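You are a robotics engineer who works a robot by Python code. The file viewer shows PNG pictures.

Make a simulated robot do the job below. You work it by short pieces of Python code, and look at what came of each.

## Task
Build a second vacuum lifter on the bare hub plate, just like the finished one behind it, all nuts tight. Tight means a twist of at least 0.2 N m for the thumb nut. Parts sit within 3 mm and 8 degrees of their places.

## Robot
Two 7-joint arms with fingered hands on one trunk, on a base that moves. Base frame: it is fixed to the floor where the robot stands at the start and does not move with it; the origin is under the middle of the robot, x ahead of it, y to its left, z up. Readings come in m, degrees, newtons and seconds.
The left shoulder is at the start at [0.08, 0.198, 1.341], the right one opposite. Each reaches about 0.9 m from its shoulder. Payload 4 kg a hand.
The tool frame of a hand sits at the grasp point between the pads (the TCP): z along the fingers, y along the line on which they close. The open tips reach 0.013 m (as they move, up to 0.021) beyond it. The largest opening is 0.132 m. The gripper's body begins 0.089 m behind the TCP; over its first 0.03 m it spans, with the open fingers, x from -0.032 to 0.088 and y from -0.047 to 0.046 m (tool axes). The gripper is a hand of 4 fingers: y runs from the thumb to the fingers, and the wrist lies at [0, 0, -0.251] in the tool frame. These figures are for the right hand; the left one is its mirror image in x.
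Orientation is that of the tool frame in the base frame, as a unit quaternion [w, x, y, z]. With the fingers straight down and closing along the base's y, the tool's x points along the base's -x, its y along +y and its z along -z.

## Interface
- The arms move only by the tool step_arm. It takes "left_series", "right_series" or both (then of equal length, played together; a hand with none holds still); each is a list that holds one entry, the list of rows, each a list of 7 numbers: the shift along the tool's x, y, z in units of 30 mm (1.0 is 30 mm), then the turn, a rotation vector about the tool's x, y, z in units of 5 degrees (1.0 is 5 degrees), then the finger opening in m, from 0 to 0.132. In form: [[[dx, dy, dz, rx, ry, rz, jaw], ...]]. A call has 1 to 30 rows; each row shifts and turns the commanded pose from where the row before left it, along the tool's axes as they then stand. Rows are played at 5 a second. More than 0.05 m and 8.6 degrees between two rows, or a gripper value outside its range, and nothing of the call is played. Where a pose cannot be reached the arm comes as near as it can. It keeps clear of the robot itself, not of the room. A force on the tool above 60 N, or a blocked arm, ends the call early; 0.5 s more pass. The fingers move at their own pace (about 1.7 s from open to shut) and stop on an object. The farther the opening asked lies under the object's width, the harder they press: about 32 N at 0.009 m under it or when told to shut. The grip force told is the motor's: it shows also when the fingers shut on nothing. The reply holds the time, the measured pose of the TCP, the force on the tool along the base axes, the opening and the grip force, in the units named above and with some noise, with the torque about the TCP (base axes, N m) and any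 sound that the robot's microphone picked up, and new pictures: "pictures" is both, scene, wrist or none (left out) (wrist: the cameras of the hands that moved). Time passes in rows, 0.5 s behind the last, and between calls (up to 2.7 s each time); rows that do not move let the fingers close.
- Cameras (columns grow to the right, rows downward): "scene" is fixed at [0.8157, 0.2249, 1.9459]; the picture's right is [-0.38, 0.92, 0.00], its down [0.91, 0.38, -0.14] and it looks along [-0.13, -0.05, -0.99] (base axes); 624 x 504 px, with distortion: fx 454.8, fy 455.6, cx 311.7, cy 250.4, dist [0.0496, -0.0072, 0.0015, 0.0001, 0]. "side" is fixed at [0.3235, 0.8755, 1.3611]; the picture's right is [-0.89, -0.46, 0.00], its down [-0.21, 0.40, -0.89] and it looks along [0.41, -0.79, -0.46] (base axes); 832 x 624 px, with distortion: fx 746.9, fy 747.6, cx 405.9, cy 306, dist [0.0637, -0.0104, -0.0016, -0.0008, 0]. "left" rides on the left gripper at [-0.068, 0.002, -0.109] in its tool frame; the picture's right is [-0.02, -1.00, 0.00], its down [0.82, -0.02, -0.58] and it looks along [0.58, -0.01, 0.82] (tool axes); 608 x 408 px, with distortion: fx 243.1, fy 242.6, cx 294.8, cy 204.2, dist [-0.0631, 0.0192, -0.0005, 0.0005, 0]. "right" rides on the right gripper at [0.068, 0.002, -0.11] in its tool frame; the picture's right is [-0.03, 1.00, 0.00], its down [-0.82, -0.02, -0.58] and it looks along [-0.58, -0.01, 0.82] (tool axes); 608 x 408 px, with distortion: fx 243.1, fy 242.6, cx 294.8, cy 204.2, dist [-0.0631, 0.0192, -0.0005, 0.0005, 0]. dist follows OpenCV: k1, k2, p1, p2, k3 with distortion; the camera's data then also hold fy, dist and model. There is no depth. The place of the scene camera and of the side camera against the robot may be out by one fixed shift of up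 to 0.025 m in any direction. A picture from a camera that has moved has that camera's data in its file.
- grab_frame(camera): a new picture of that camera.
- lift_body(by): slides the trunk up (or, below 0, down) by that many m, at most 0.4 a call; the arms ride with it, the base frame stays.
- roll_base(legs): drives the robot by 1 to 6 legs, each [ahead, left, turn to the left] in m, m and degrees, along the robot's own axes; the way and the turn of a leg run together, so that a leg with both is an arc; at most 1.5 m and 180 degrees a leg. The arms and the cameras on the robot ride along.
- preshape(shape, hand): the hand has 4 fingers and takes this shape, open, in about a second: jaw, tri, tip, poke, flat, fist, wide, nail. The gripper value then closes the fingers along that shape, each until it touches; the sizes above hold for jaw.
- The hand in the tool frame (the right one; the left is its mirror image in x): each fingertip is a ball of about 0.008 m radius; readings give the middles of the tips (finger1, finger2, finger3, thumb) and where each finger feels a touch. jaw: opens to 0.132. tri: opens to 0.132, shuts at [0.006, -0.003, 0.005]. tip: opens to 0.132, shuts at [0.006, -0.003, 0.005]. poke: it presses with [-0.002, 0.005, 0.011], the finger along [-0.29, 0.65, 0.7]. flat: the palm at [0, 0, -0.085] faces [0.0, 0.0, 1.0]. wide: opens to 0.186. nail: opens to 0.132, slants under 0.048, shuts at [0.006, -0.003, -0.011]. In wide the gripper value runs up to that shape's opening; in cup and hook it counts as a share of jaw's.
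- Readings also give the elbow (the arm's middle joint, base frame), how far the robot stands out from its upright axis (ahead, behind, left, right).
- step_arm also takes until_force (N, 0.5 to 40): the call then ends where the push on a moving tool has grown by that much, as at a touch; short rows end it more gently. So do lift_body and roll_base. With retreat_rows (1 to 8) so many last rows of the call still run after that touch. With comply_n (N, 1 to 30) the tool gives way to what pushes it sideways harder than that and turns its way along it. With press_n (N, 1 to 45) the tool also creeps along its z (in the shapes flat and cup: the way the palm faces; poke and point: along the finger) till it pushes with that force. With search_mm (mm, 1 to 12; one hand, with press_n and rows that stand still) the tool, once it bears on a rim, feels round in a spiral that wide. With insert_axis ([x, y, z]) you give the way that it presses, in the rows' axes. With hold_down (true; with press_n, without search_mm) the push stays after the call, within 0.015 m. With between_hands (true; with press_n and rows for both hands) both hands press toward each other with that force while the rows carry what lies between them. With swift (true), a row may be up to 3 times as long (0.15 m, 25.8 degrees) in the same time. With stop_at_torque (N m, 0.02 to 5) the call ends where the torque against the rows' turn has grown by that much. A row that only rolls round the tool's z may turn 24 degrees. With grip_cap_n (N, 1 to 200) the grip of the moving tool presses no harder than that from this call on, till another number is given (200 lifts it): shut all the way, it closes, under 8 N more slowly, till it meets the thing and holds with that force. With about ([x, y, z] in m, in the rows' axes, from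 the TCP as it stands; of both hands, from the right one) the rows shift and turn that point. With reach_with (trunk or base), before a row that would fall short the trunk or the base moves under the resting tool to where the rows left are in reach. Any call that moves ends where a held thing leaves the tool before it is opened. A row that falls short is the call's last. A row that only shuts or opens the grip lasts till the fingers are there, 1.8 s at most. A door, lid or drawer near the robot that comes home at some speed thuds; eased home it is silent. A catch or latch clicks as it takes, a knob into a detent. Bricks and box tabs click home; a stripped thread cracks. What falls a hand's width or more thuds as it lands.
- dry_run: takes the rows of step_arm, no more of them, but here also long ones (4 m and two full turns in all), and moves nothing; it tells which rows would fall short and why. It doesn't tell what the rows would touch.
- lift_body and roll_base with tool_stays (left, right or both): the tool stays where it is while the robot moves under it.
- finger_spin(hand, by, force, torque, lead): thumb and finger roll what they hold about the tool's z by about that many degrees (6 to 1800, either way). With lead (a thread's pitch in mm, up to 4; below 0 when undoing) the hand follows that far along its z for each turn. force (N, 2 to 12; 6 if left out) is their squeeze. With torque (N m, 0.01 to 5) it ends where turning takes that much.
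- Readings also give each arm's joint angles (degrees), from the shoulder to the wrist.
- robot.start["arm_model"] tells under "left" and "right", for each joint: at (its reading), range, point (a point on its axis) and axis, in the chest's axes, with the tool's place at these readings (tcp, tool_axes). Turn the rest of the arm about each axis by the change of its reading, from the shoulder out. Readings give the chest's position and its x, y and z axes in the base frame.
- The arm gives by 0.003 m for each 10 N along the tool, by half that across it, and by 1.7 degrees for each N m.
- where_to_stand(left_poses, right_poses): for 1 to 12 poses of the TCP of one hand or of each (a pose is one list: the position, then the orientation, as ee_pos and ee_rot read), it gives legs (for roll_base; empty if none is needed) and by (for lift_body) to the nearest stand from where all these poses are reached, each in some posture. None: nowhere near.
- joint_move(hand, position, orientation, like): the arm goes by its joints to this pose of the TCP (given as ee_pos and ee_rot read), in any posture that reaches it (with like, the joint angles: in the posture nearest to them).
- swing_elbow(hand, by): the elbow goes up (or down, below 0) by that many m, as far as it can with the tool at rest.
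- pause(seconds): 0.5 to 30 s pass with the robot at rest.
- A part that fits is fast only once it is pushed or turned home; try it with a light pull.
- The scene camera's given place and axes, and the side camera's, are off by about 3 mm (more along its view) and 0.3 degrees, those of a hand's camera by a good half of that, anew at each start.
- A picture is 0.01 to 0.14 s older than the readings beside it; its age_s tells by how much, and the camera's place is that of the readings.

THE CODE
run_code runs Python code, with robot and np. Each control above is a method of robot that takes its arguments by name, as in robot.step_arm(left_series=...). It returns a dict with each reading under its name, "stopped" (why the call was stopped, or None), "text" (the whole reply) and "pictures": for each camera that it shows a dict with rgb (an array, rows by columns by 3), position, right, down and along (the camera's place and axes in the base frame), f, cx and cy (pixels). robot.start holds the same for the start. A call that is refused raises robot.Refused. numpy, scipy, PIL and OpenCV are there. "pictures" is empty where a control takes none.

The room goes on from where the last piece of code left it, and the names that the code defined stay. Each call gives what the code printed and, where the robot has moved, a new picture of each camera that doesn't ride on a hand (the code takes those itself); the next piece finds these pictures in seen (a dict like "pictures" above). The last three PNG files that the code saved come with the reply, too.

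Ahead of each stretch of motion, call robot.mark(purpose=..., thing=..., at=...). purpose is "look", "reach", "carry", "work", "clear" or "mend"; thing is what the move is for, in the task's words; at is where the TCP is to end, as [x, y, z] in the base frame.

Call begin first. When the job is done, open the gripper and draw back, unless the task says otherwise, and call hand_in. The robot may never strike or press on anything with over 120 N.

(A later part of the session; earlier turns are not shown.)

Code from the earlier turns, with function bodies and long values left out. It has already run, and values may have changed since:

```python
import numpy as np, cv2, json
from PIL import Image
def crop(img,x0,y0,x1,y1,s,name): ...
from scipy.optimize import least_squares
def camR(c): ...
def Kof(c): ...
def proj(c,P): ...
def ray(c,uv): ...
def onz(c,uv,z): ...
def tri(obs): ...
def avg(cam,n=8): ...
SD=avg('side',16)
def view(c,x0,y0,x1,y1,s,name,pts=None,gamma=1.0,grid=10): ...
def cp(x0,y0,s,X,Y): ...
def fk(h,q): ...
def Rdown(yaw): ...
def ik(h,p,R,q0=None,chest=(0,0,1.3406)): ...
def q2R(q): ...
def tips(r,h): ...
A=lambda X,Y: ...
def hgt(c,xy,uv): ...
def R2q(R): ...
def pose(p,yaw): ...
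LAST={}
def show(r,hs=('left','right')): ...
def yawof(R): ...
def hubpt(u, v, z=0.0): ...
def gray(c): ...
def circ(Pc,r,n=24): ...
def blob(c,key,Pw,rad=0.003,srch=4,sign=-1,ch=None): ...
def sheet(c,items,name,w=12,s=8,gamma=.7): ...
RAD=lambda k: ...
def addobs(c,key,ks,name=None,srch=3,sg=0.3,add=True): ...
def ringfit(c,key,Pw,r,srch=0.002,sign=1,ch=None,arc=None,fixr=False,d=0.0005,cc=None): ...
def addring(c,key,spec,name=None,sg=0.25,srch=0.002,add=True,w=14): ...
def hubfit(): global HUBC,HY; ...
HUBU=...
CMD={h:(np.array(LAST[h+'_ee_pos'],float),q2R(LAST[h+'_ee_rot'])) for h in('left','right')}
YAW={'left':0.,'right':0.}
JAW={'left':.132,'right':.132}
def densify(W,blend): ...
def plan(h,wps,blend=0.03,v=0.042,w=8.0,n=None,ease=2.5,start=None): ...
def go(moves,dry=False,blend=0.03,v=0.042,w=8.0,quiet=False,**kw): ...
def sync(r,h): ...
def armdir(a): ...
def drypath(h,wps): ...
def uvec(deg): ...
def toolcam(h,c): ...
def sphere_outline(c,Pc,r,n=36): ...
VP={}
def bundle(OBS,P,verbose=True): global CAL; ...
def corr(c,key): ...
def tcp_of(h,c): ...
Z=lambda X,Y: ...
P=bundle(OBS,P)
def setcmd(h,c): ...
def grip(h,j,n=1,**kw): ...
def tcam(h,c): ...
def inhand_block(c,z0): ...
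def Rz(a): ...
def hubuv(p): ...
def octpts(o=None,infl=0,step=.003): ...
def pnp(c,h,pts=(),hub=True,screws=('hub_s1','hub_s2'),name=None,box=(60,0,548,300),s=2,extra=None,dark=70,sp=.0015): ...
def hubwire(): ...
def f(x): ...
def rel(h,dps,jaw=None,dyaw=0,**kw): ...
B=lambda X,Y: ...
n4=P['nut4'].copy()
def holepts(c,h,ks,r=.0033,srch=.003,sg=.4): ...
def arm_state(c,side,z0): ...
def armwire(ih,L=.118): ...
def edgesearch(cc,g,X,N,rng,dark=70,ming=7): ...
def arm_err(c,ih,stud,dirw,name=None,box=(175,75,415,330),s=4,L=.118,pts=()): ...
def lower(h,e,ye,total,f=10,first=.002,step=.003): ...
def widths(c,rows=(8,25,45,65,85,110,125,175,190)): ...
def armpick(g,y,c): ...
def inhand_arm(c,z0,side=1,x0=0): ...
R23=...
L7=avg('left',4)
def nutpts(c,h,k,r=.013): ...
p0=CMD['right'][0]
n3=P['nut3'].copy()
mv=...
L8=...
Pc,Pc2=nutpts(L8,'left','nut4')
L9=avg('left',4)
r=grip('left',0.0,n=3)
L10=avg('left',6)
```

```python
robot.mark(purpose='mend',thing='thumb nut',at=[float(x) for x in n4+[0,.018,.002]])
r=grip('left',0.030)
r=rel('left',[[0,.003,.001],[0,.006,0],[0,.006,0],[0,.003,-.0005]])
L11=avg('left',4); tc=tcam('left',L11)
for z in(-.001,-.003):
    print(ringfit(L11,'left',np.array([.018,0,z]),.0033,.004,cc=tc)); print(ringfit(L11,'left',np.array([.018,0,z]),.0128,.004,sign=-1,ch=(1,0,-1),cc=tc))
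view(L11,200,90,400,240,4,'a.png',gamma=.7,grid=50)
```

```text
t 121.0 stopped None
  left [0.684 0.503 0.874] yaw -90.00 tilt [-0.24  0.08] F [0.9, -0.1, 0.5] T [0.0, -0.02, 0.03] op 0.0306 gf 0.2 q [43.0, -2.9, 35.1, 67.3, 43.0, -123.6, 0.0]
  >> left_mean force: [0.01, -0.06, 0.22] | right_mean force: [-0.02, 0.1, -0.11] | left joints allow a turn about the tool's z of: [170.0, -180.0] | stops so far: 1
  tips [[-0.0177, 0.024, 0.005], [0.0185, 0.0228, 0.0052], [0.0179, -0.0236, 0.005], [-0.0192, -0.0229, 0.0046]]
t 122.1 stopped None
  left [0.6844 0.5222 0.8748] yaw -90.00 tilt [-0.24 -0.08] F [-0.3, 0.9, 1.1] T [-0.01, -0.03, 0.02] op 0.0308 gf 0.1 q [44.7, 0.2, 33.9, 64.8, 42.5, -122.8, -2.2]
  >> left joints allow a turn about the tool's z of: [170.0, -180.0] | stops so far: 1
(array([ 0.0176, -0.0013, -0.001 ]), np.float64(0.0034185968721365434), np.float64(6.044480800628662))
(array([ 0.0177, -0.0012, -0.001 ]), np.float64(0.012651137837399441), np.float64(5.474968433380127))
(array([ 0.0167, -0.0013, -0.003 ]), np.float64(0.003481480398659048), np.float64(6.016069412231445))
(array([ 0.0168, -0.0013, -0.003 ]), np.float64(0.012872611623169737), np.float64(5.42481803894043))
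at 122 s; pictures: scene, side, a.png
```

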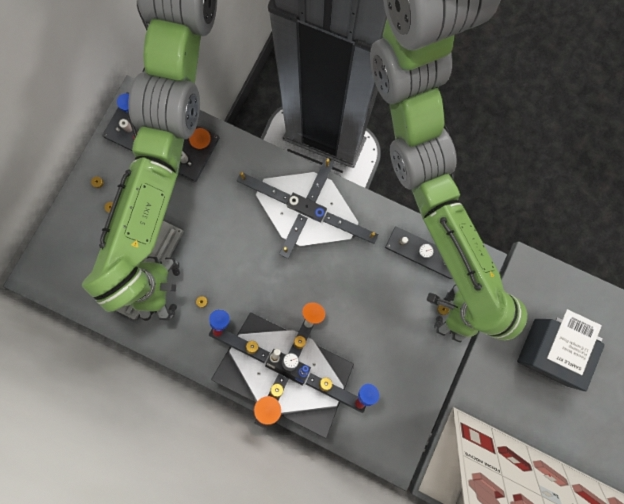

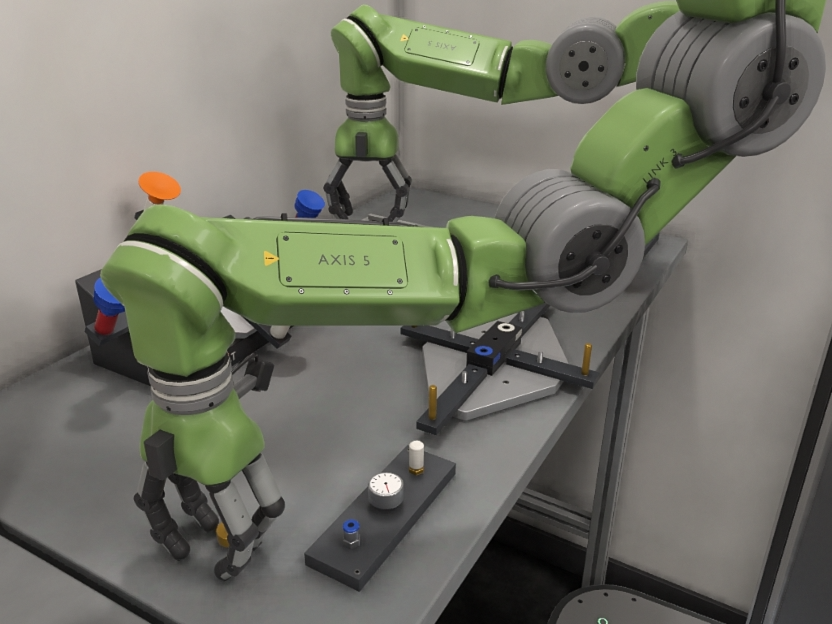

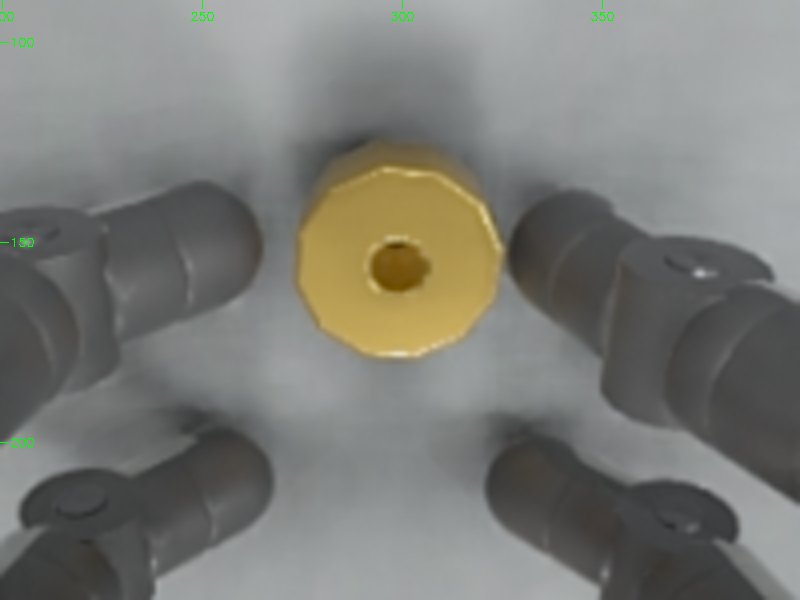

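```python
robot.mark(purpose='look',thing='thumb nut (short trial spin)',at=[float(x) for x in CMD['left'][0]])
try:
    r=robot.finger_spin(hand='left',by=20); show(r,['left']); print(r['left_fingertips'])
except robot.Refused as ex: print('refused',ex)
L12=avg('left',4); view(L12,200,90,400,240,4,'a.png',gamma=.7,grid=50)
for c in (L11,L12):
    VP.pop(id(c),None); print(ringfit(c,'left',P['nut4'],.0128,.012,sign=-1,ch=(1,0,-1))[0])
```

```text
t 128.1 stopped None
  left [0.6855 0.5219 0.8741] yaw -109.79 tilt [-0.41 -0.01] F [-0.5, -0.4, 0.6] T [-0.02, 0.0, 0.0] op 0.0156 gf 0.1 q [44.7, 1.0, 32.3, 65.2, 42.1, -122.2, -22.3]
  >> left_mean force: [0.2, -0.01, 0.83] | left_touch: [[-0.0178, 0.0127, 0.0049], -, [0.0205, -0.0059, 0.0157], [-0.0195, -0.0109, 0.0048]] | right_mean force: [0.04, -0.07, -0.02] | stops so far: 1 | fingers rolled: 20.0 | strokes: 1
[[-0.0189, 0.0187, 0.0039], [0.0176, 0.0106, 0.0046], [0.0182, -0.0076, 0.0047], [-0.0179, -0.0185, 0.0054]]
[0.6828 0.503  0.8737]
[0.6774 0.5042 0.8737]
at 128 s; pictures: scene, side, a.png
```

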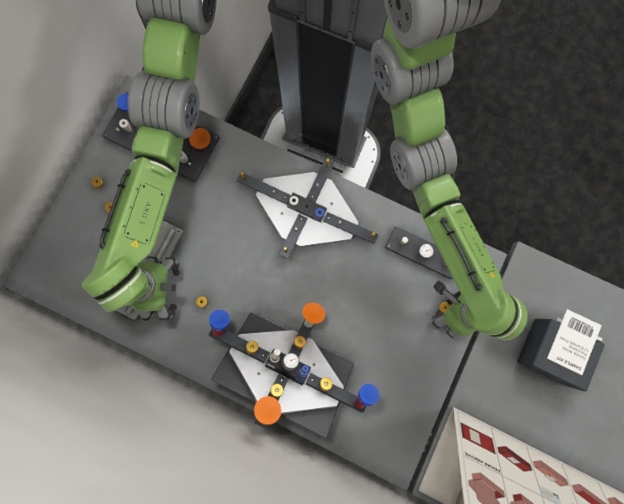

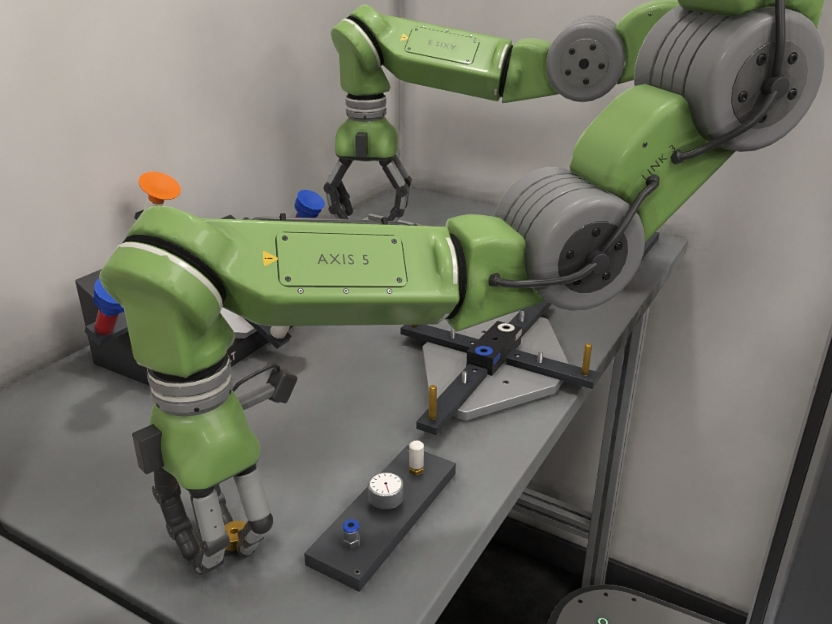

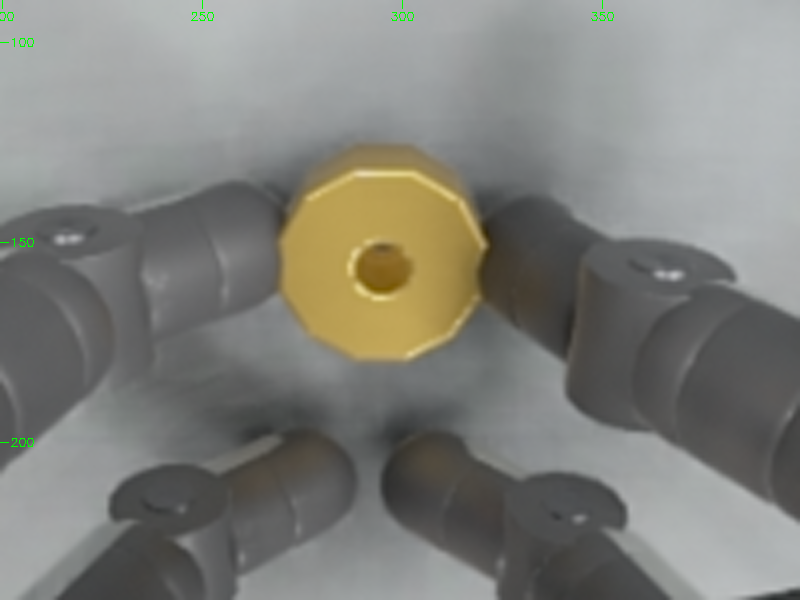

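```python
sync(r,'left'); JAW['left']=0.0156
robot.mark(purpose='reach',thing='thumb nuts',at=[float(x) for x in n3+0.018*uvec(290)])
r=grip('left',0.0,n=2,grip_cap_n=14)
R24=avg('right',4)
Pc,Pc2=nutpts(R24,'right','nut3')
pnp(R24,'right',[(P['nut3'],proj(corr(R24,'right'),(Pc+Pc2)/2)[0],.3)],hub=False); setcmd('right',R24); CMD['right']=(CMD['right'][0],Rdown(YAW['right'])); print(CMD['right'][0])
view(R24,0,0,608,408,1,'a.png',pts=proj(corr(R24,'right'),[P[k] for k in('nut3','m_bR')]),grid=50,gamma=.7)
g=n3+0.018*uvec(290)
r=go({'right':[(g+[0,0,.035],110,.036),(g+[0,0,.012],110,.032)]},v=.025,blend=.02)
R25=avg('right',4); Pc,Pc2=nutpts(R25,'right','nut3')
pnp(R25,'right',[(P['nut3'],proj(corr(R25,'right'),(Pc+Pc2)/2)[0],.3)],hub=False); print((tcp_of('right',R25)[0]-g)*1000)
view(R25,150,100,450,350,3,'b.png',pts=proj(corr(R25,'right'),[P[k] for k in('nut3','m_bR')]),grid=50,gamma=.7)
```

```text
t 129.2 stopped None
  left [0.6856 0.5219 0.8737] yaw -109.79 tilt [-0.44 -0.17] F [0.8, 0.3, -0.3] T [0.01, 0.0, -0.03] op 0.0129 gf 13.9 q [44.7, 1.0, 32.3, 65.1, 42.1, -122.2, -22.3]
  >> left_mean force: [0.0, -0.18, 0.65] | left_touch: [[-0.018, 0.0123, 0.0046], -, -, [-0.0194, -0.011, 0.0053]] | right_mean force: [0.18, 0.19, 0.03] | left joints allow a turn about the tool's z of: [150.0, -200.0] | stops so far: 1
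  tips [[-0.0181, 0.0164, 0.0052], [0.0182, 0.007, 0.0049], [0.018, -0.0034, 0.0052], [-0.0189, -0.0169, 0.005]]
nut3 [-1.1  1.5] 3.03 6.1
  outer [-1.   1.4] 12.72 4.1
pnp d [ 0.77 -0.81 -0.65] [-0.02 -0.02 -0.05] infl 0.00 edges 0 med 0.00 pts [-0.1 -0.1]
[ 0.8824 -0.0844  0.9428]
t 130.9 stopped None
  right [ 0.8873 -0.0351  0.8861] yaw 110.20 tilt [-0.13 -0.19] F [0.8, 0.7, 0.5] T [-0.05, 0.01, 0.01] op 0.0304 gf 0.0 q [-15.8, 24.5, 28.3, 35.9, 145.4, 107.7, -38.9]
  >> left_touch: [[-0.0174, 0.0134, 0.0047], -, -, [-0.0194, -0.012, 0.0055]] | right joints allow a turn about the tool's z of: [210.0, -140.0] | stops so far: 1
  err mm [-1.1 -0.3  0.8] rows 6
nut3 [-0.8  1.7] 3.26 6.4
  outer [-0.7  1.5] 12.64 4.8
pnp d [ 0.54 -1.02 -0.76] [-0.02 -0.01 -0.01] infl 0.00 edges 0 med 0.00 pts [-0.  -0.1]
[ 0.2181 -0.769  12.1646]
at 131 s; pictures: scene, side, a.png, b.png
```

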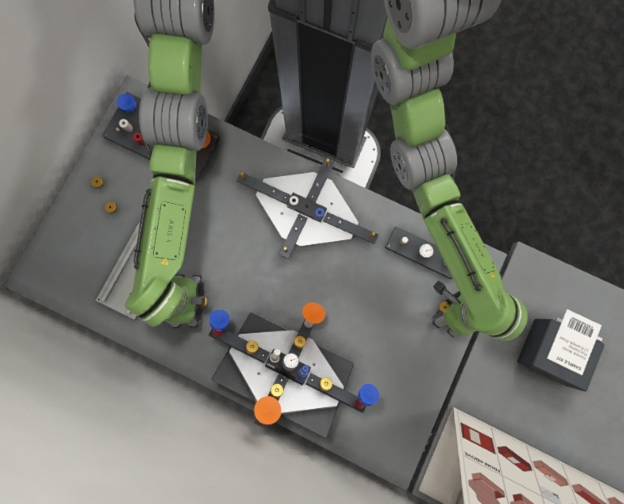

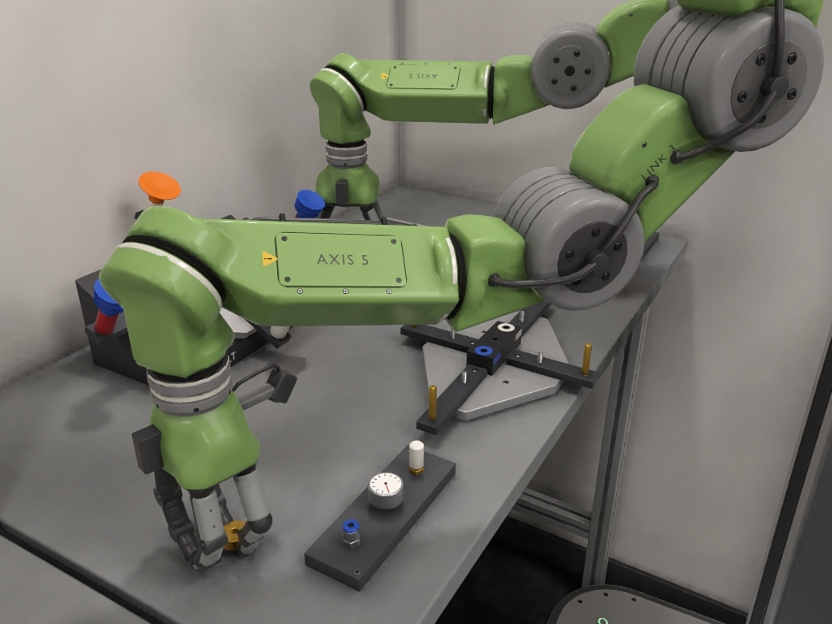

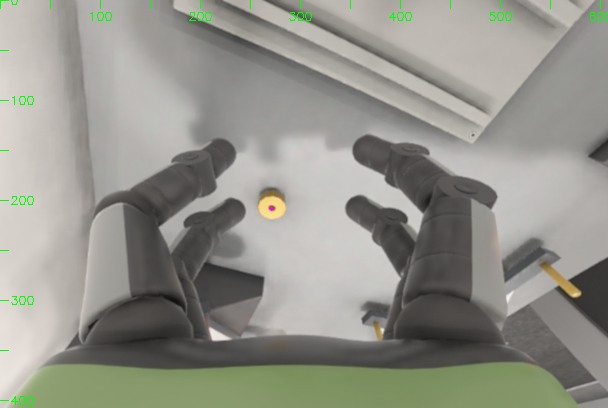

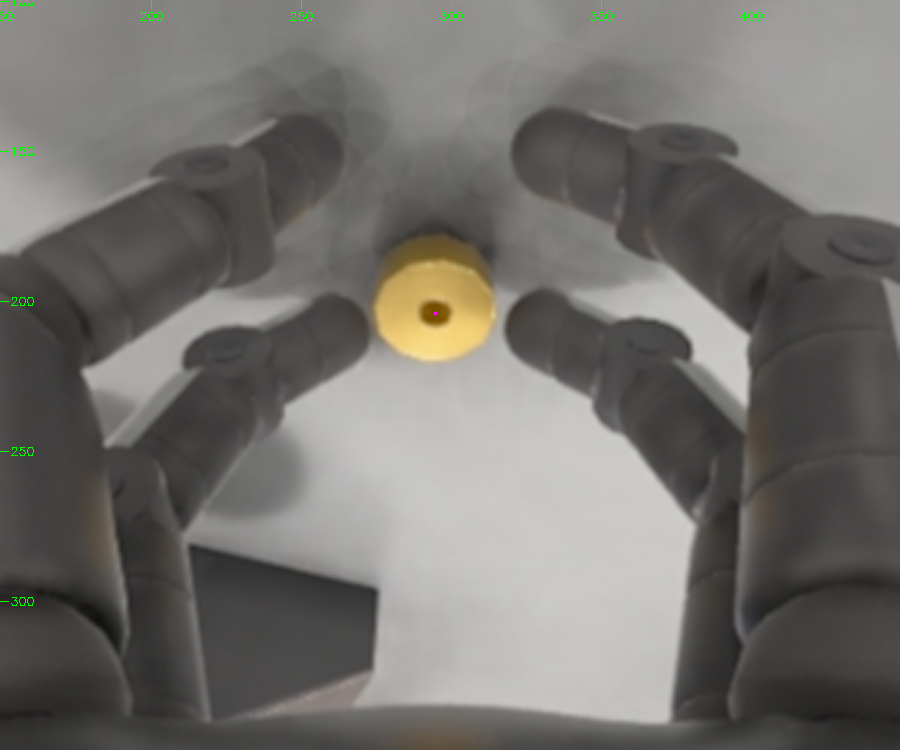

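```python
r=rel('right',[[-.0001,.0005,-.004],[0,0,-.004],[0,0,-.002],[0,0,-.002],[0,0,-.002],[0,0,-.002]],until_force=2)
r=grip('right',0.0,n=2,grip_cap_n=14)
R26=avg('right',6); L13=avg('left',6)
def nut_in_hand(h,c,x0,z0):
    tc=tcam(h,c); a,ra,qa=ringfit(c,h,np.array([x0,0,z0]),.0033,.003,cc=tc); b,rb,qb=ringfit(c,h,np.array([x0,0,z0]),.0127,.003,sign=-1,ch=(1,0,-1),cc=tc)
    print(h,'hole',np.round(a*1000,2),round(ra*1000,2),round(qa,1),'outer',np.round(b*1000,2),round(rb*1000,2),round(qb,1)); return a,b,rb
a,b,_=nut_in_hand('right',R26,.018,-.002); a2,b2,_=nut_in_hand('left',L13,.018,-.002)
Image.fromarray(np.hstack([view(R26,235,160,355,260,5,None,gamma=.7,grid=50,pts=proj(tcam('right',R26),circ(b,.0127))),view(L13,235,105,355,205,5,None,gamma=.7,grid=50,pts=proj(tcam('left',L13),circ(b2,.0127)))])).save('a.png')
```

```text
t 132.6 stopped stopped in row 6 (right hand): the force on the tool changed by as much as was asked; the commanded pose now lies on the row's line, as far along as the tool got
  right [ 0.8866 -0.0334  0.8755] yaw 110.20 tilt [-0.13 -0.19] F [0.1, 0.3, -0.4] T [-0.03, 0.0, -0.03] op 0.0318 gf 0.1 q [-15.9, 25.6, 26.1, 35.3, 146.6, 105.2, -37.5]
  >> left_touch: [[-0.0188, 0.0133, 0.005], -, -, [-0.0192, -0.0117, 0.0052]] | right joints allow a turn about the tool's z of: [210.0, -140.0] | stops so far: 1 | stopped in row 6 (right hand): the force on the tool changed by as much as was asked; the commanded pose now lies on the row's line, as far along as the tool got
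t 137.9 stopped None
  right [ 0.8865 -0.0335  0.8755] yaw 110.20 tilt [-0.13 -0.19] F [0.4, 0.9, -1.0] T [0.0, -0.01, -0.04] op 0.0053 gf 13.4 q [-15.9, 25.6, 26.1, 35.3, 146.6, 105.2, -37.5]
  >> left_mean force: [-0.07, 0.0, 0.12] | left_touch: [[-0.0182, 0.0131, 0.0055], -, -, [-0.0179, -0.0109, 0.0049]] | right_mean force: [0.02, -0.11, 0.02] | right_touch: [-, [-0.0177, 0.013, 0.004], [-0.0187, -0.0124, 0.0047], -] | right joints allow a turn about the tool's z of: [210.0, -140.0] | stops so far: 1
  tips [[0.0189, 0.0065, 0.0039], [-0.0179, 0.0179, 0.0043], [-0.0179, -0.0167, 0.0044], [0.0185, -0.0035, 0.0038]]
right hole [17.92  1.01 -2.  ] 3.31 6.2 outer [17.84  1.05 -2.  ] 12.56 4.3
left hole [17.3   0.87 -2.  ] 3.42 5.9 outer [17.35  0.82 -2.  ] 12.91 4.4
at 138 s; pictures: scene, side, a.png
```

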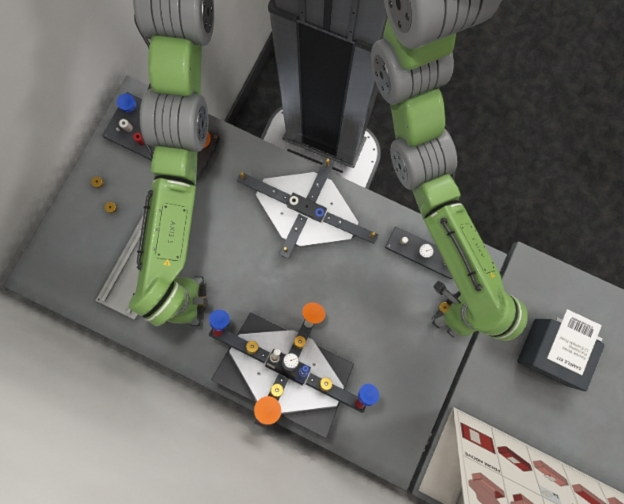

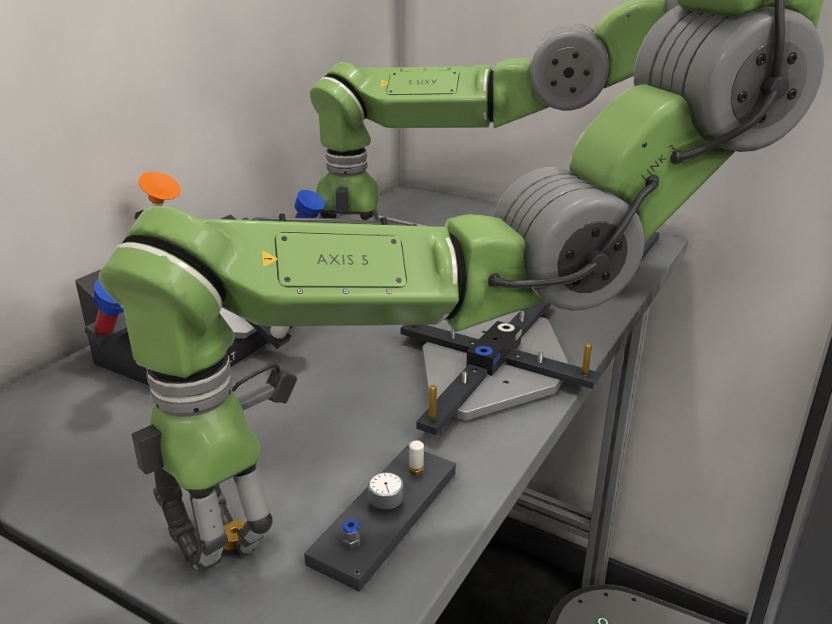

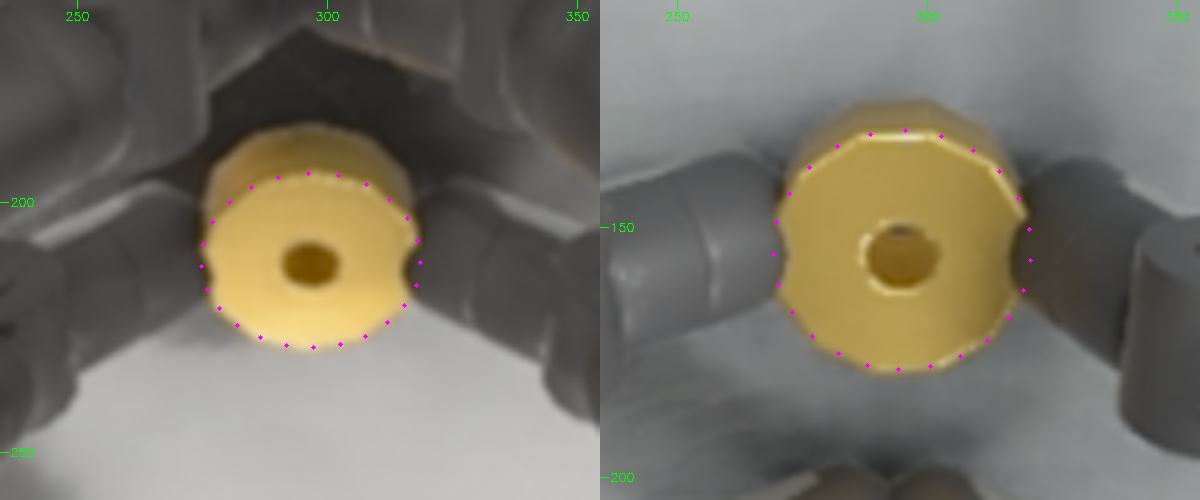

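```python
IHN={'left':np.array([.0175,.0008,-.0017]),'right':np.array([.0182,.001,-.0026])}
sync(LAST,'left'); sync(LAST,'right')
for h in CMD: CMD[h]=(CMD[h][0],Rdown(YAW[h]))
pl,pr=CMD['left'][0],CMD['right'][0]
mv={'left':[(pl+[0,0,.05],YAW['left']+5,0),([.71,.42,.96],-50,0)],'right':[(pr+[0,-.003,.04],YAW['right'],0),([.86,-.06,.96],110,0)]}
r=go(mv,dry=True,blend=.03,v=.03)
if 'every row' in r['text']:
    robot.mark(purpose='carry',thing='thumb nuts',at=[float(x) for x in hubpt(.0853,0,.035)])
    r=go(mv,blend=.03,v=.03)
    if not r['stopped']:
        r=robot.roll_base(legs=[[-0.13,0,0]]); show(r); print(r['robot x, y, heading'],r['chest position'])
        for h in CMD: sync(r,h); CMD[h]=(CMD[h][0],Rdown(YAW[h]))
```

```text
11 rows: every row is in reach
left fingertips at the last pose, as now bent (base frame): [[0.735, 0.418, 0.956], [0.703, 0.438, 0.957], [0.695, 0.431, 0.956], [0.709, 0.395, 0.956]]
right fingertips at the last pose, as now bent (base frame): [[0.861, -0.078, 0.955], [0.838, -0.048, 0.955], [0.87, -0.037, 0.954], [0.871, -0.076, 0.955]]
t 140.6 stopped None
  left [0.7109 0.4188 0.9607] yaw -49.95 tilt [-0.51 -0.27] F [-0.9, 0.1, -2.3] T [0.02, 0.02, -0.02] op 0.012 gf 13.6 q [31.3, -19.9, 66.1, 61.7, 53.1, -138.8, 61.9]
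  right [ 0.8623 -0.0595  0.958 ] yaw 109.70 tilt [-0.13 -0.19] F [-1.0, -0.1, -0.9] T [0.0, -0.04, 0.01] op 0.0053 gf 14.1 q [-13.8, 10.1, 48.2, 44.4, 133.6, 128.7, -52.1]
  >> left_touch: [[-0.0187, 0.0147, 0.0056], -, -, [-0.0185, -0.0097, 0.0046]] | right_touch: [-, [-0.0176, 0.0132, 0.0039], [-0.0191, -0.0113, 0.0054], -] | left joints allow a turn about the tool's z of: [250.0, -120.0] | right joints allow a turn about the tool's z of: [230.0, -130.0] | stops so far: 1
  err mm [ 0.9 -1.2  0.7] rows 11
  err mm [ 2.3  0.5 -2. ] rows 11
t 142.5 stopped None
  left [0.5767 0.4201 0.9604] yaw -49.95 tilt [-0.2  -0.16] F [0.0, -0.9, -0.3] T [0.01, 0.01, -0.03] op 0.0122 gf 14.1 q [31.2, -19.9, 65.9, 61.9, 52.8, -138.6, 61.7]
  right [ 0.727  -0.0599  0.9585] yaw 109.70 tilt [-0.13 -0.19] F [0.0, 0.6, -0.7] T [-0.02, 0.0, 0.0] op 0.0053 gf 14.0 q [-13.8, 10.4, 48.0, 44.2, 133.7, 128.6, -52.1]
  >> left_touch: [[-0.0182, 0.0145, 0.0041], -, -, [-0.019, -0.0102, 0.004]] | right_touch: [-, [-0.0181, 0.0124, 0.0049], [-0.0188, -0.0117, 0.0053], -] | stops so far: 1
[0.1635, 0.0177, 0.1] [0.1633, 0.0198, 1.4019]
at 143 s; pictures: scene, side
```

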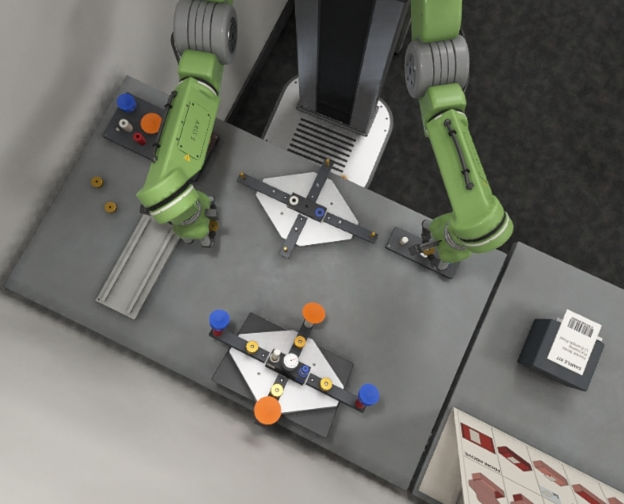

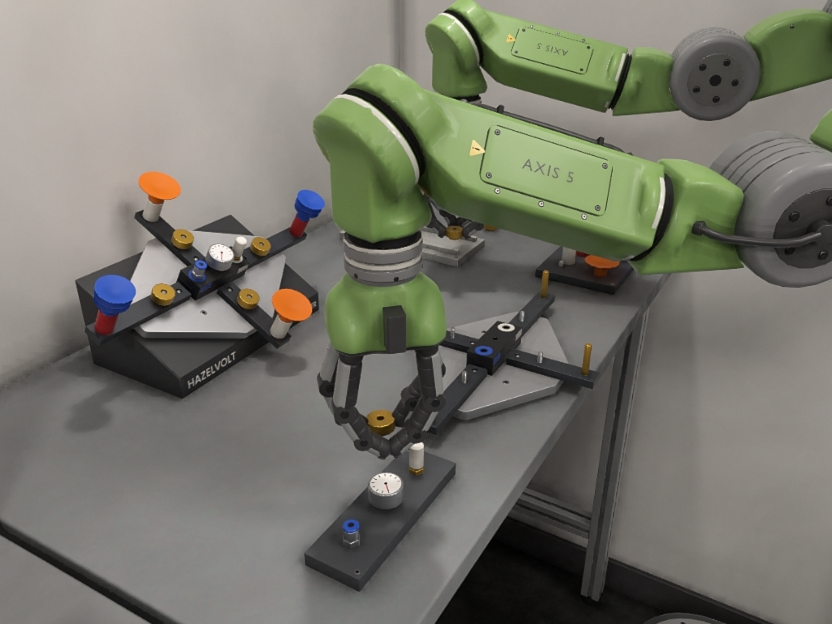

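```python
L14=avg('left',4); a,b,_=nut_in_hand('left',L14,.0175,-.0017); IHN['left']=(a+b)/2
def nut_err(h,c,stud,name=None,box=None,dark=70):
    E=pnp(c,h,dark=dark); a,b,_=nut_in_hand(h,c,IHN[h][0],IHN[h][2]); IHN[h]=b.copy(); p,Rt=tcp_of(h,c); w=p+Rt@Rdown(0).T@IHN[h]
    print('tcp',p,'yaw %.1f'%yawof(Rt),'tilt',np.degrees(Rt[:2,2]),'nut top - stud base mm',np.round((w-stud)*1000,2))
    if name:
        cc=corr(c,h); view(c,*(box or (40,0,560,330)),2,name,pts=np.vstack([np.reshape([e[1] for e in E],(-1,2)),proj(tcam(h,c),circ(b,.0127)),proj(cc,[P['hub_s1'],P['hub_s2'],P['B_w'],P['B_m'],P['B_b']]+[hubpt(*HUBU[k],.022 if k[0]=='s' else .0095) for k in HUBU if k[0]!='c'])]),grid=50,gamma=.8)
    return w-stud
stud=hubpt(*HUBU['sL']); yt=18
tn=stud+[0,0,.038]-Rz(yt)@IHN['left']
mv={'left':[(tn+[0,0,.047],yt,0),(tn,yt,0)]}
r=go(mv,dry=True,blend=.025,v=.03)
if 'every row' in r['text']:
    r=go(mv,blend=.025,v=.03)
    L15=avg('left',6); e=nut_err('left',L15,stud,'a.png')
```

```text
left hole [17.03  1.82 -1.7 ] 3.18 5.7 outer [17.47  1.71 -1.7 ] 12.74 4.2
13 rows: every row is in reach
left fingertips at the last pose, as now bent (base frame): [[0.586, 0.222, 0.908], [0.556, 0.2, 0.911], [0.559, 0.189, 0.91], [0.598, 0.19, 0.91]]
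t 146.9 stopped None
  left [0.5749 0.1984 0.9158] yaw 17.72 tilt [-0.11 -0.02] F [-0.4, -0.2, -0.4] T [0.0, -0.01, 0.02] op 0.0122 gf 13.8 q [-3.2, -40.7, 79.1, 60.2, 42.3, -122.3, 153.1]
  >> left_touch: [[-0.0177, 0.0151, 0.0048], -, -, [-0.0196, -0.0104, 0.0045]] | right_touch: [-, [-0.0176, 0.0135, 0.0036], [-0.0181, -0.0114, 0.0056], -] | left joints allow a turn about the tool's z of: [350.0, -20.0] | stops so far: 1
  err mm [-0.5 -1.1  1.8] rows 13
pnp d [-1.29 -2.22  0.25] [-0.1  -0.02  0.03] infl -0.26 edges 93 med 0.06 pts [-0.7 -0.1  0.3 -1.4]
left hole [16.48  1.42 -1.7 ] 2.74 2.2 outer [17.67  1.77 -1.7 ] 12.48 3.6
tcp [0.575  0.1972 0.9156] yaw 17.8 tilt [-0.1705 -0.0893] nut top - stud base mm [ 0.03 -2.22 39.54]
at 147 s; pictures: scene, side, a.png
```

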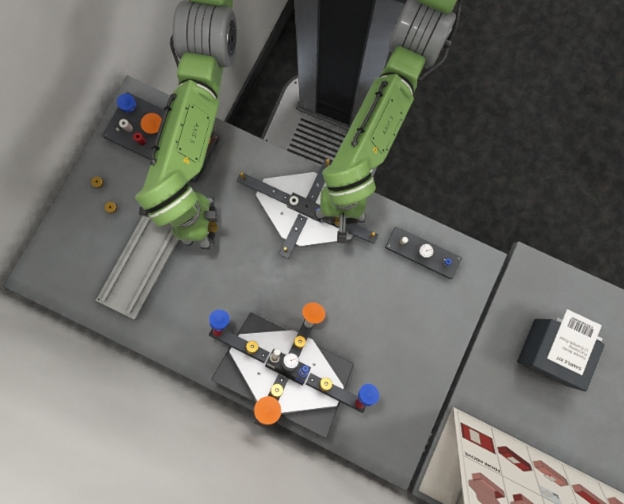

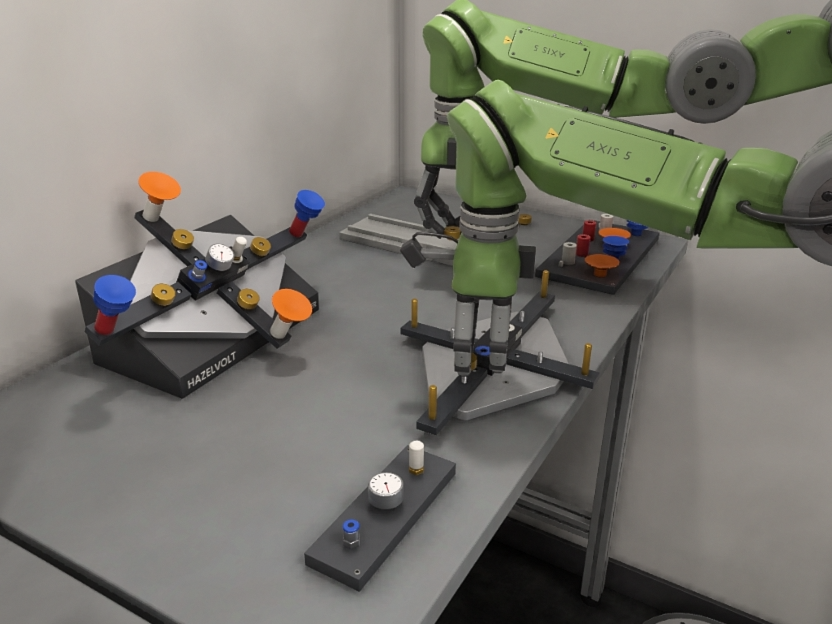

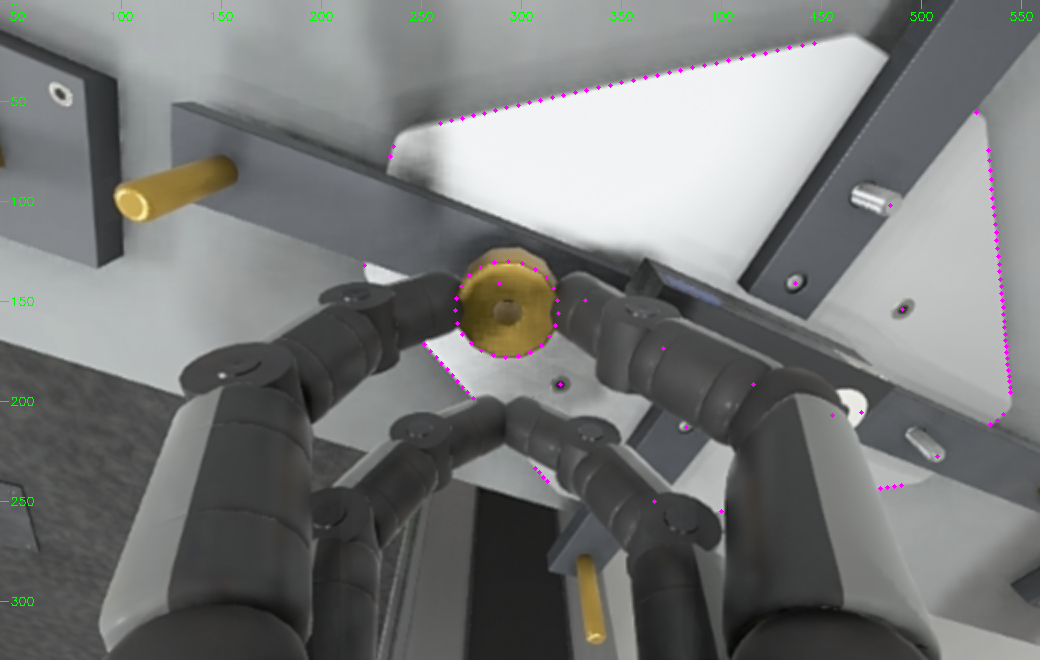

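```python
r=rel('left',[[-e[0]*.55,-e[1]*.55,-.0015],[-e[0]*.35,-e[1]*.35,-.002]])
L15=avg('left',4); e=nut_err('left',L15,stud)
r=lower('left',e*.9,0,.009,f=2.5,first=.001,step=.0015)
L16=avg('left',6); e=nut_err('left',L16,stud); view(L16,235,105,355,205,5,'a.png',gamma=.6)
```

```text
t 147.6 stopped None
  left [0.5749 0.2008 0.9112] yaw 17.72 tilt [-0.23 -0.04] F [-0.2, -1.4, -0.5] T [-0.01, 0.05, 0.01] op 0.0122 gf 14.0 q [-2.8, -40.3, 78.4, 59.9, 41.8, -121.5, 152.3]
  >> left_touch: [[-0.018, 0.0139, 0.0051], -, -, [-0.019, -0.0106, 0.0037]] | right_touch: [-, [-0.0179, 0.0127, 0.0036], [-0.0189, -0.0119, 0.0052], -] | left joints allow a turn about the tool's z of: [350.0, -20.0] | stops so far: 1
pnp d [-0.19 -1.61  0.15] [-0.09 -0.05 -0.01] infl -0.37 edges 96 med 0.08 pts [-1.   0.2  0.1 -0.6]
left hole [15.6   1.36 -1.7 ] 1.96 2.5 outer [17.64  1.79 -1.7 ] 12.47 3.6
tcp [0.5751 0.1989 0.9111] yaw 17.8 tilt [-0.2315 -0.1048] nut top - stud base mm [ 0.07 -0.52 35.09]
t 149.9 stopped stopped in row 8 (left hand): the force on the tool changed by as much as was asked; the commanded pose now lies on the row's line, as far along as the tool got
  left [0.5748 0.2014 0.9024] yaw 17.72 tilt [-0.24  0.08] F [-1.8, 0.2, -1.5] T [0.01, 0.05, 0.02] op 0.0122 gf 13.8 q [-2.8, -39.7, 77.1, 59.5, 41.0, -120.1, 151.5]
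  >> left_touch: [[-0.0181, 0.0129, 0.0044], -, -, [-0.0192, -0.0109, 0.0041]] | right_touch: [-, [-0.0177, 0.0126, 0.0036], [-0.0185, -0.0118, 0.0055], -] | left joints allow a turn about the tool's z of: [340.0, -20.0] | stops so far: 1 | stopped in row 8 (left hand): the force on the tool changed by as much as was asked; the commanded pose now lies on the row's line, as far along as the tool got
  went down mm 8.8
pnp d [-1.36 -0.81  0.74] [-0.11 -0.07  0.08] infl -0.43 edges 100 med 0.08 pts [-0.8  0.2 -0.1 -1.7]
left hole [16.88  0.91 -1.7 ] 3.22 3.3 outer [17.19  1.32 -1.7 ] 12.51 3.4
tcp [0.575  0.1993 0.9027] yaw 17.8 tilt [-0.2996 -0.0414] nut top - stud base mm [-0.31 -0.69 26.62]
at 150 s; pictures: scene, side, a.png
```

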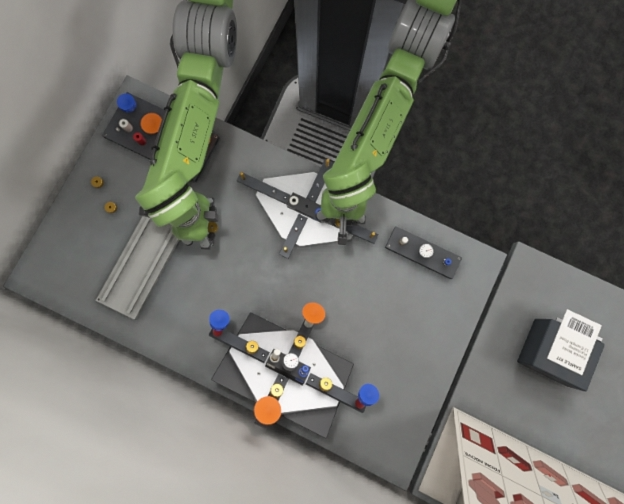

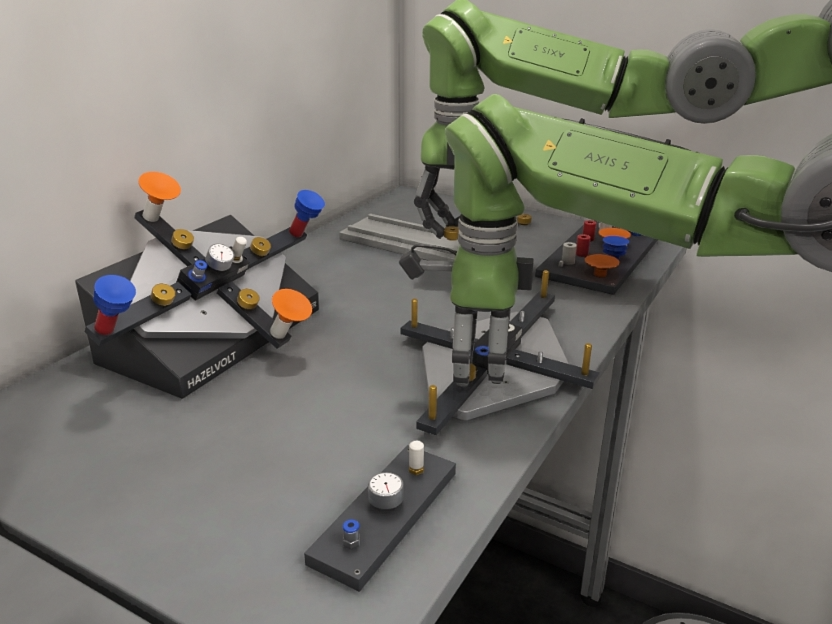

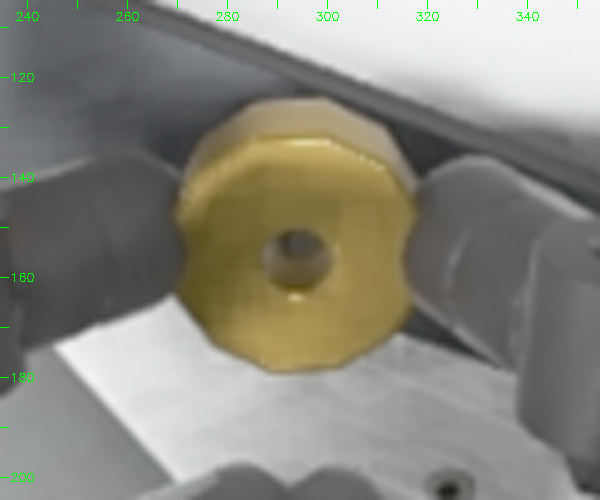

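```python
def prof(total,mx):
    n=int(np.ceil(abs(total)/mx))+1; w=np.ones(n); w[0]=w[-1]=.5; return total*w/w.sum()
def turn(h,deg,ab,jaw=None,mx=20,dz=0,**kw):
    """roll about the vertical through hand-frame point ab; deg>0 = clockwise from above"""
    j=JAW[h] if jaw is None else jaw; st=prof(deg,mx); about=[float(x) for x in Rdown(0).T@ab]
    rows=[[0,0,float(dz*s/deg/.03),0,0,float(s/5),j] for s in st]
    r=robot.step_arm(**{h+'_series':[rows]},about=about,**kw); JAW[h]=j
    y=yawof(q2R(r[h+'_ee_rot'])); yn=YAW[h]-deg
    if r['stopped']: yn=min((y+360*k for k in range(-3,4)),key=lambda a:abs(a-(YAW[h]-deg/2)))
    YAW[h]=yn; CMD[h]=(np.array(r[h+'_ee_pos'],float),Rdown(yn)); show(r,[h]); return r
robot.mark(purpose='work',thing='thumb nut on the left long arm',at=[float(x) for x in hubpt(.0853,0,.024)])
ab=np.array([.0173,.0014,-.002])
r=turn('left',225,ab,press_n=2,stop_at_torque=.2)
L17=avg('left',6); e=nut_err('left',L17,stud); view(L17,235,105,355,205,5,'a.png',gamma=.6)
```

```text
Traceback (most recent call last):
  File "code70", line 14, in <module>
    r=turn('left',225,ab,press_n=2,stop_at_torque=.2)
  File "code70", line 8, in turn
    r=robot.step_arm(**{h+'_series':[rows]},about=about,**kw); JAW[h]=j
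Refused: row 1 steps farther than a row can; nothing moved
at 150 s; pictures: scene, side
```

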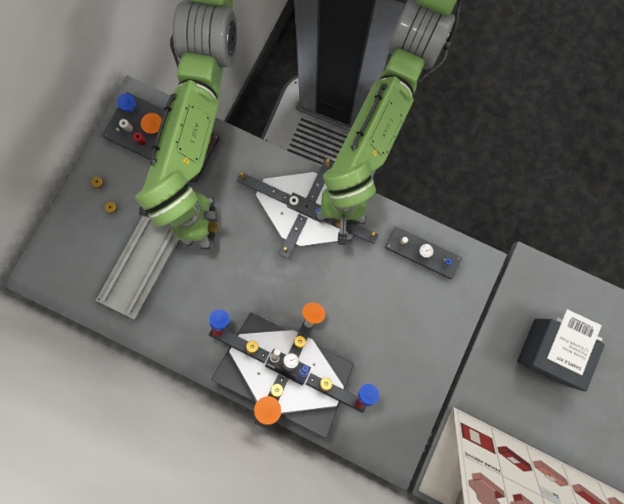

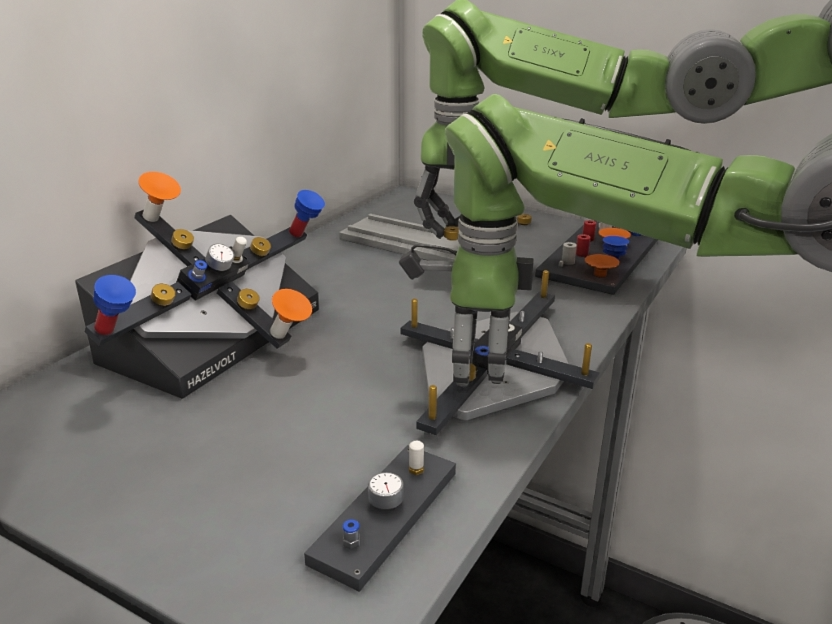

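```python
r=turn('left',225,ab,mx=8.4,press_n=2,stop_at_torque=.2)
L17=avg('left',6); e=nut_err('left',L17,stud); view(L17,235,105,355,205,5,'a.png',gamma=.6)
```

```text
t 155.9 stopped None
  left [0.6078 0.2009 0.9016] yaw 152.71 tilt [-0.3  -0.28] F [1.4, -1.7, 0.3] T [0.0, -0.04, 0.04] op 0.0126 gf 14.0 q [-2.3, -19.8, 50.0, 74.9, 49.6, -133.4, -65.6]
  >> left_touch: [[-0.0184, 0.0128, 0.0052], -, -, [-0.0185, -0.0111, 0.0038]] | right_touch: [-, [-0.0179, 0.0127, 0.0041], [-0.0188, -0.0124, 0.0046], -] | left joints allow a turn about the tool's z of: [110.0, -250.0] | stops so far: 1
pnp d [ 2.42 -3.91  0.87] [0.15 0.05 0.47] infl 0.17 edges 77 med 0.14 pts [ 0.3 -0.5]
left hole [16.52  1.12 -1.7 ] 3.34 4.4 outer [16.6   1.13 -1.7 ] 12.78 3.7
tcp [0.6075 0.1998 0.9023] yaw 153.2 tilt [-0.4969 -0.2542] nut top - stud base mm [ 0.87 -0.2  26.39]
at 156 s; pictures: scene, side, a.png
```

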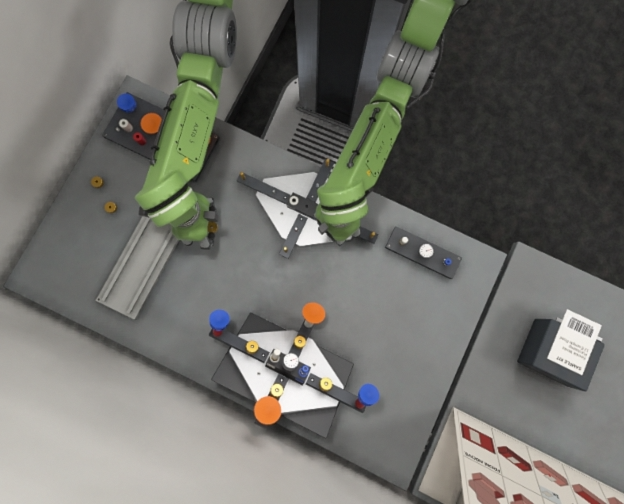

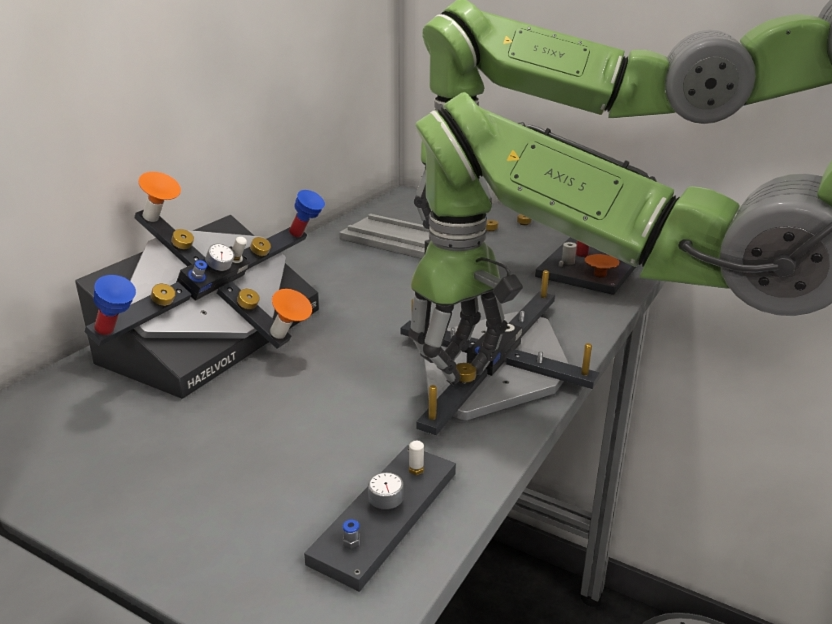

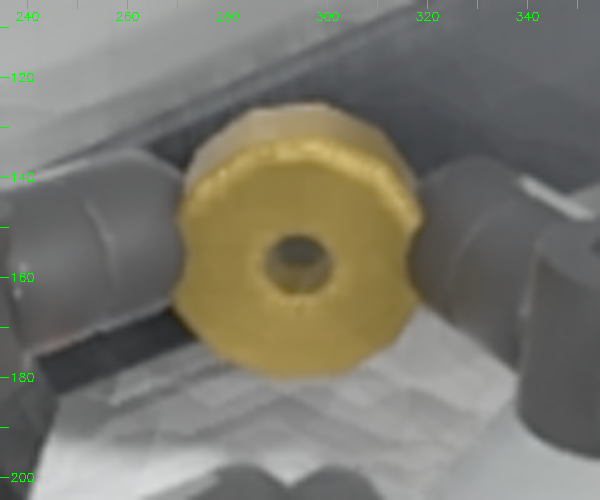

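```python
def nut_h_side(k,z0=.025,name=None,n=8,arc=None):
    c=avg('side',n); sd=corr(SD,'side'); s0=hubpt(*HUBU[k],z0); uv,q=blob(SD if False else c,'side',s0,.003,3)
    z=least_squares(lambda z:proj(sd,hubpt(*HUBU[k],z[0]))[0]-uv,[z0]); print('side: nut top height mm %.2f'%(z.x[0]*1000),'res',np.round(z.fun,2),'q %.0f'%q)
    if name: view(c,uv[0]-25,uv[1]-18,uv[0]+25,uv[1]+22,10,name,pts=np.vstack([[uv],proj(sd,circ(hubpt(*HUBU[k],z.x[0]),.0127))]),gamma=.6)
    return z.x[0]
nut_h_side('sL',name='a.png')
# finger joints in the hand frame, from the left camera's picture L15 (nut pinched)
tc=tcam('left',L15)
def onx(c,uv,x): d=ray(c,uv)[0]; return c['position']+d*(x-c['position'][0])/d[0]
Z=lambda X,Y:cp(40,0,2,X,Y)
print('pinch: distal',onx(tc,Z(352,294),.028)*1000,'middle',onx(tc,Z(232,368),.030)*1000,'outer edge',onx(tc,Z(180,380),.030)*1000)
print('free: distal',onx(tc,Z(419,430),-.008)*1000,'middle',onx(tc,Z(329,512),-.006)*1000)
```

```text
side: nut top height mm 26.45 res [-0.78 -0.04] q 3
pinch: distal [28.     33.9136 14.2544] middle [30.     42.5741 48.0507] outer edge [30.     48.5481 51.6315]
free: distal [-8.     23.0146 13.4408] middle [-6.     36.3671 43.1702]
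at 156 s; pictures: a.png
```

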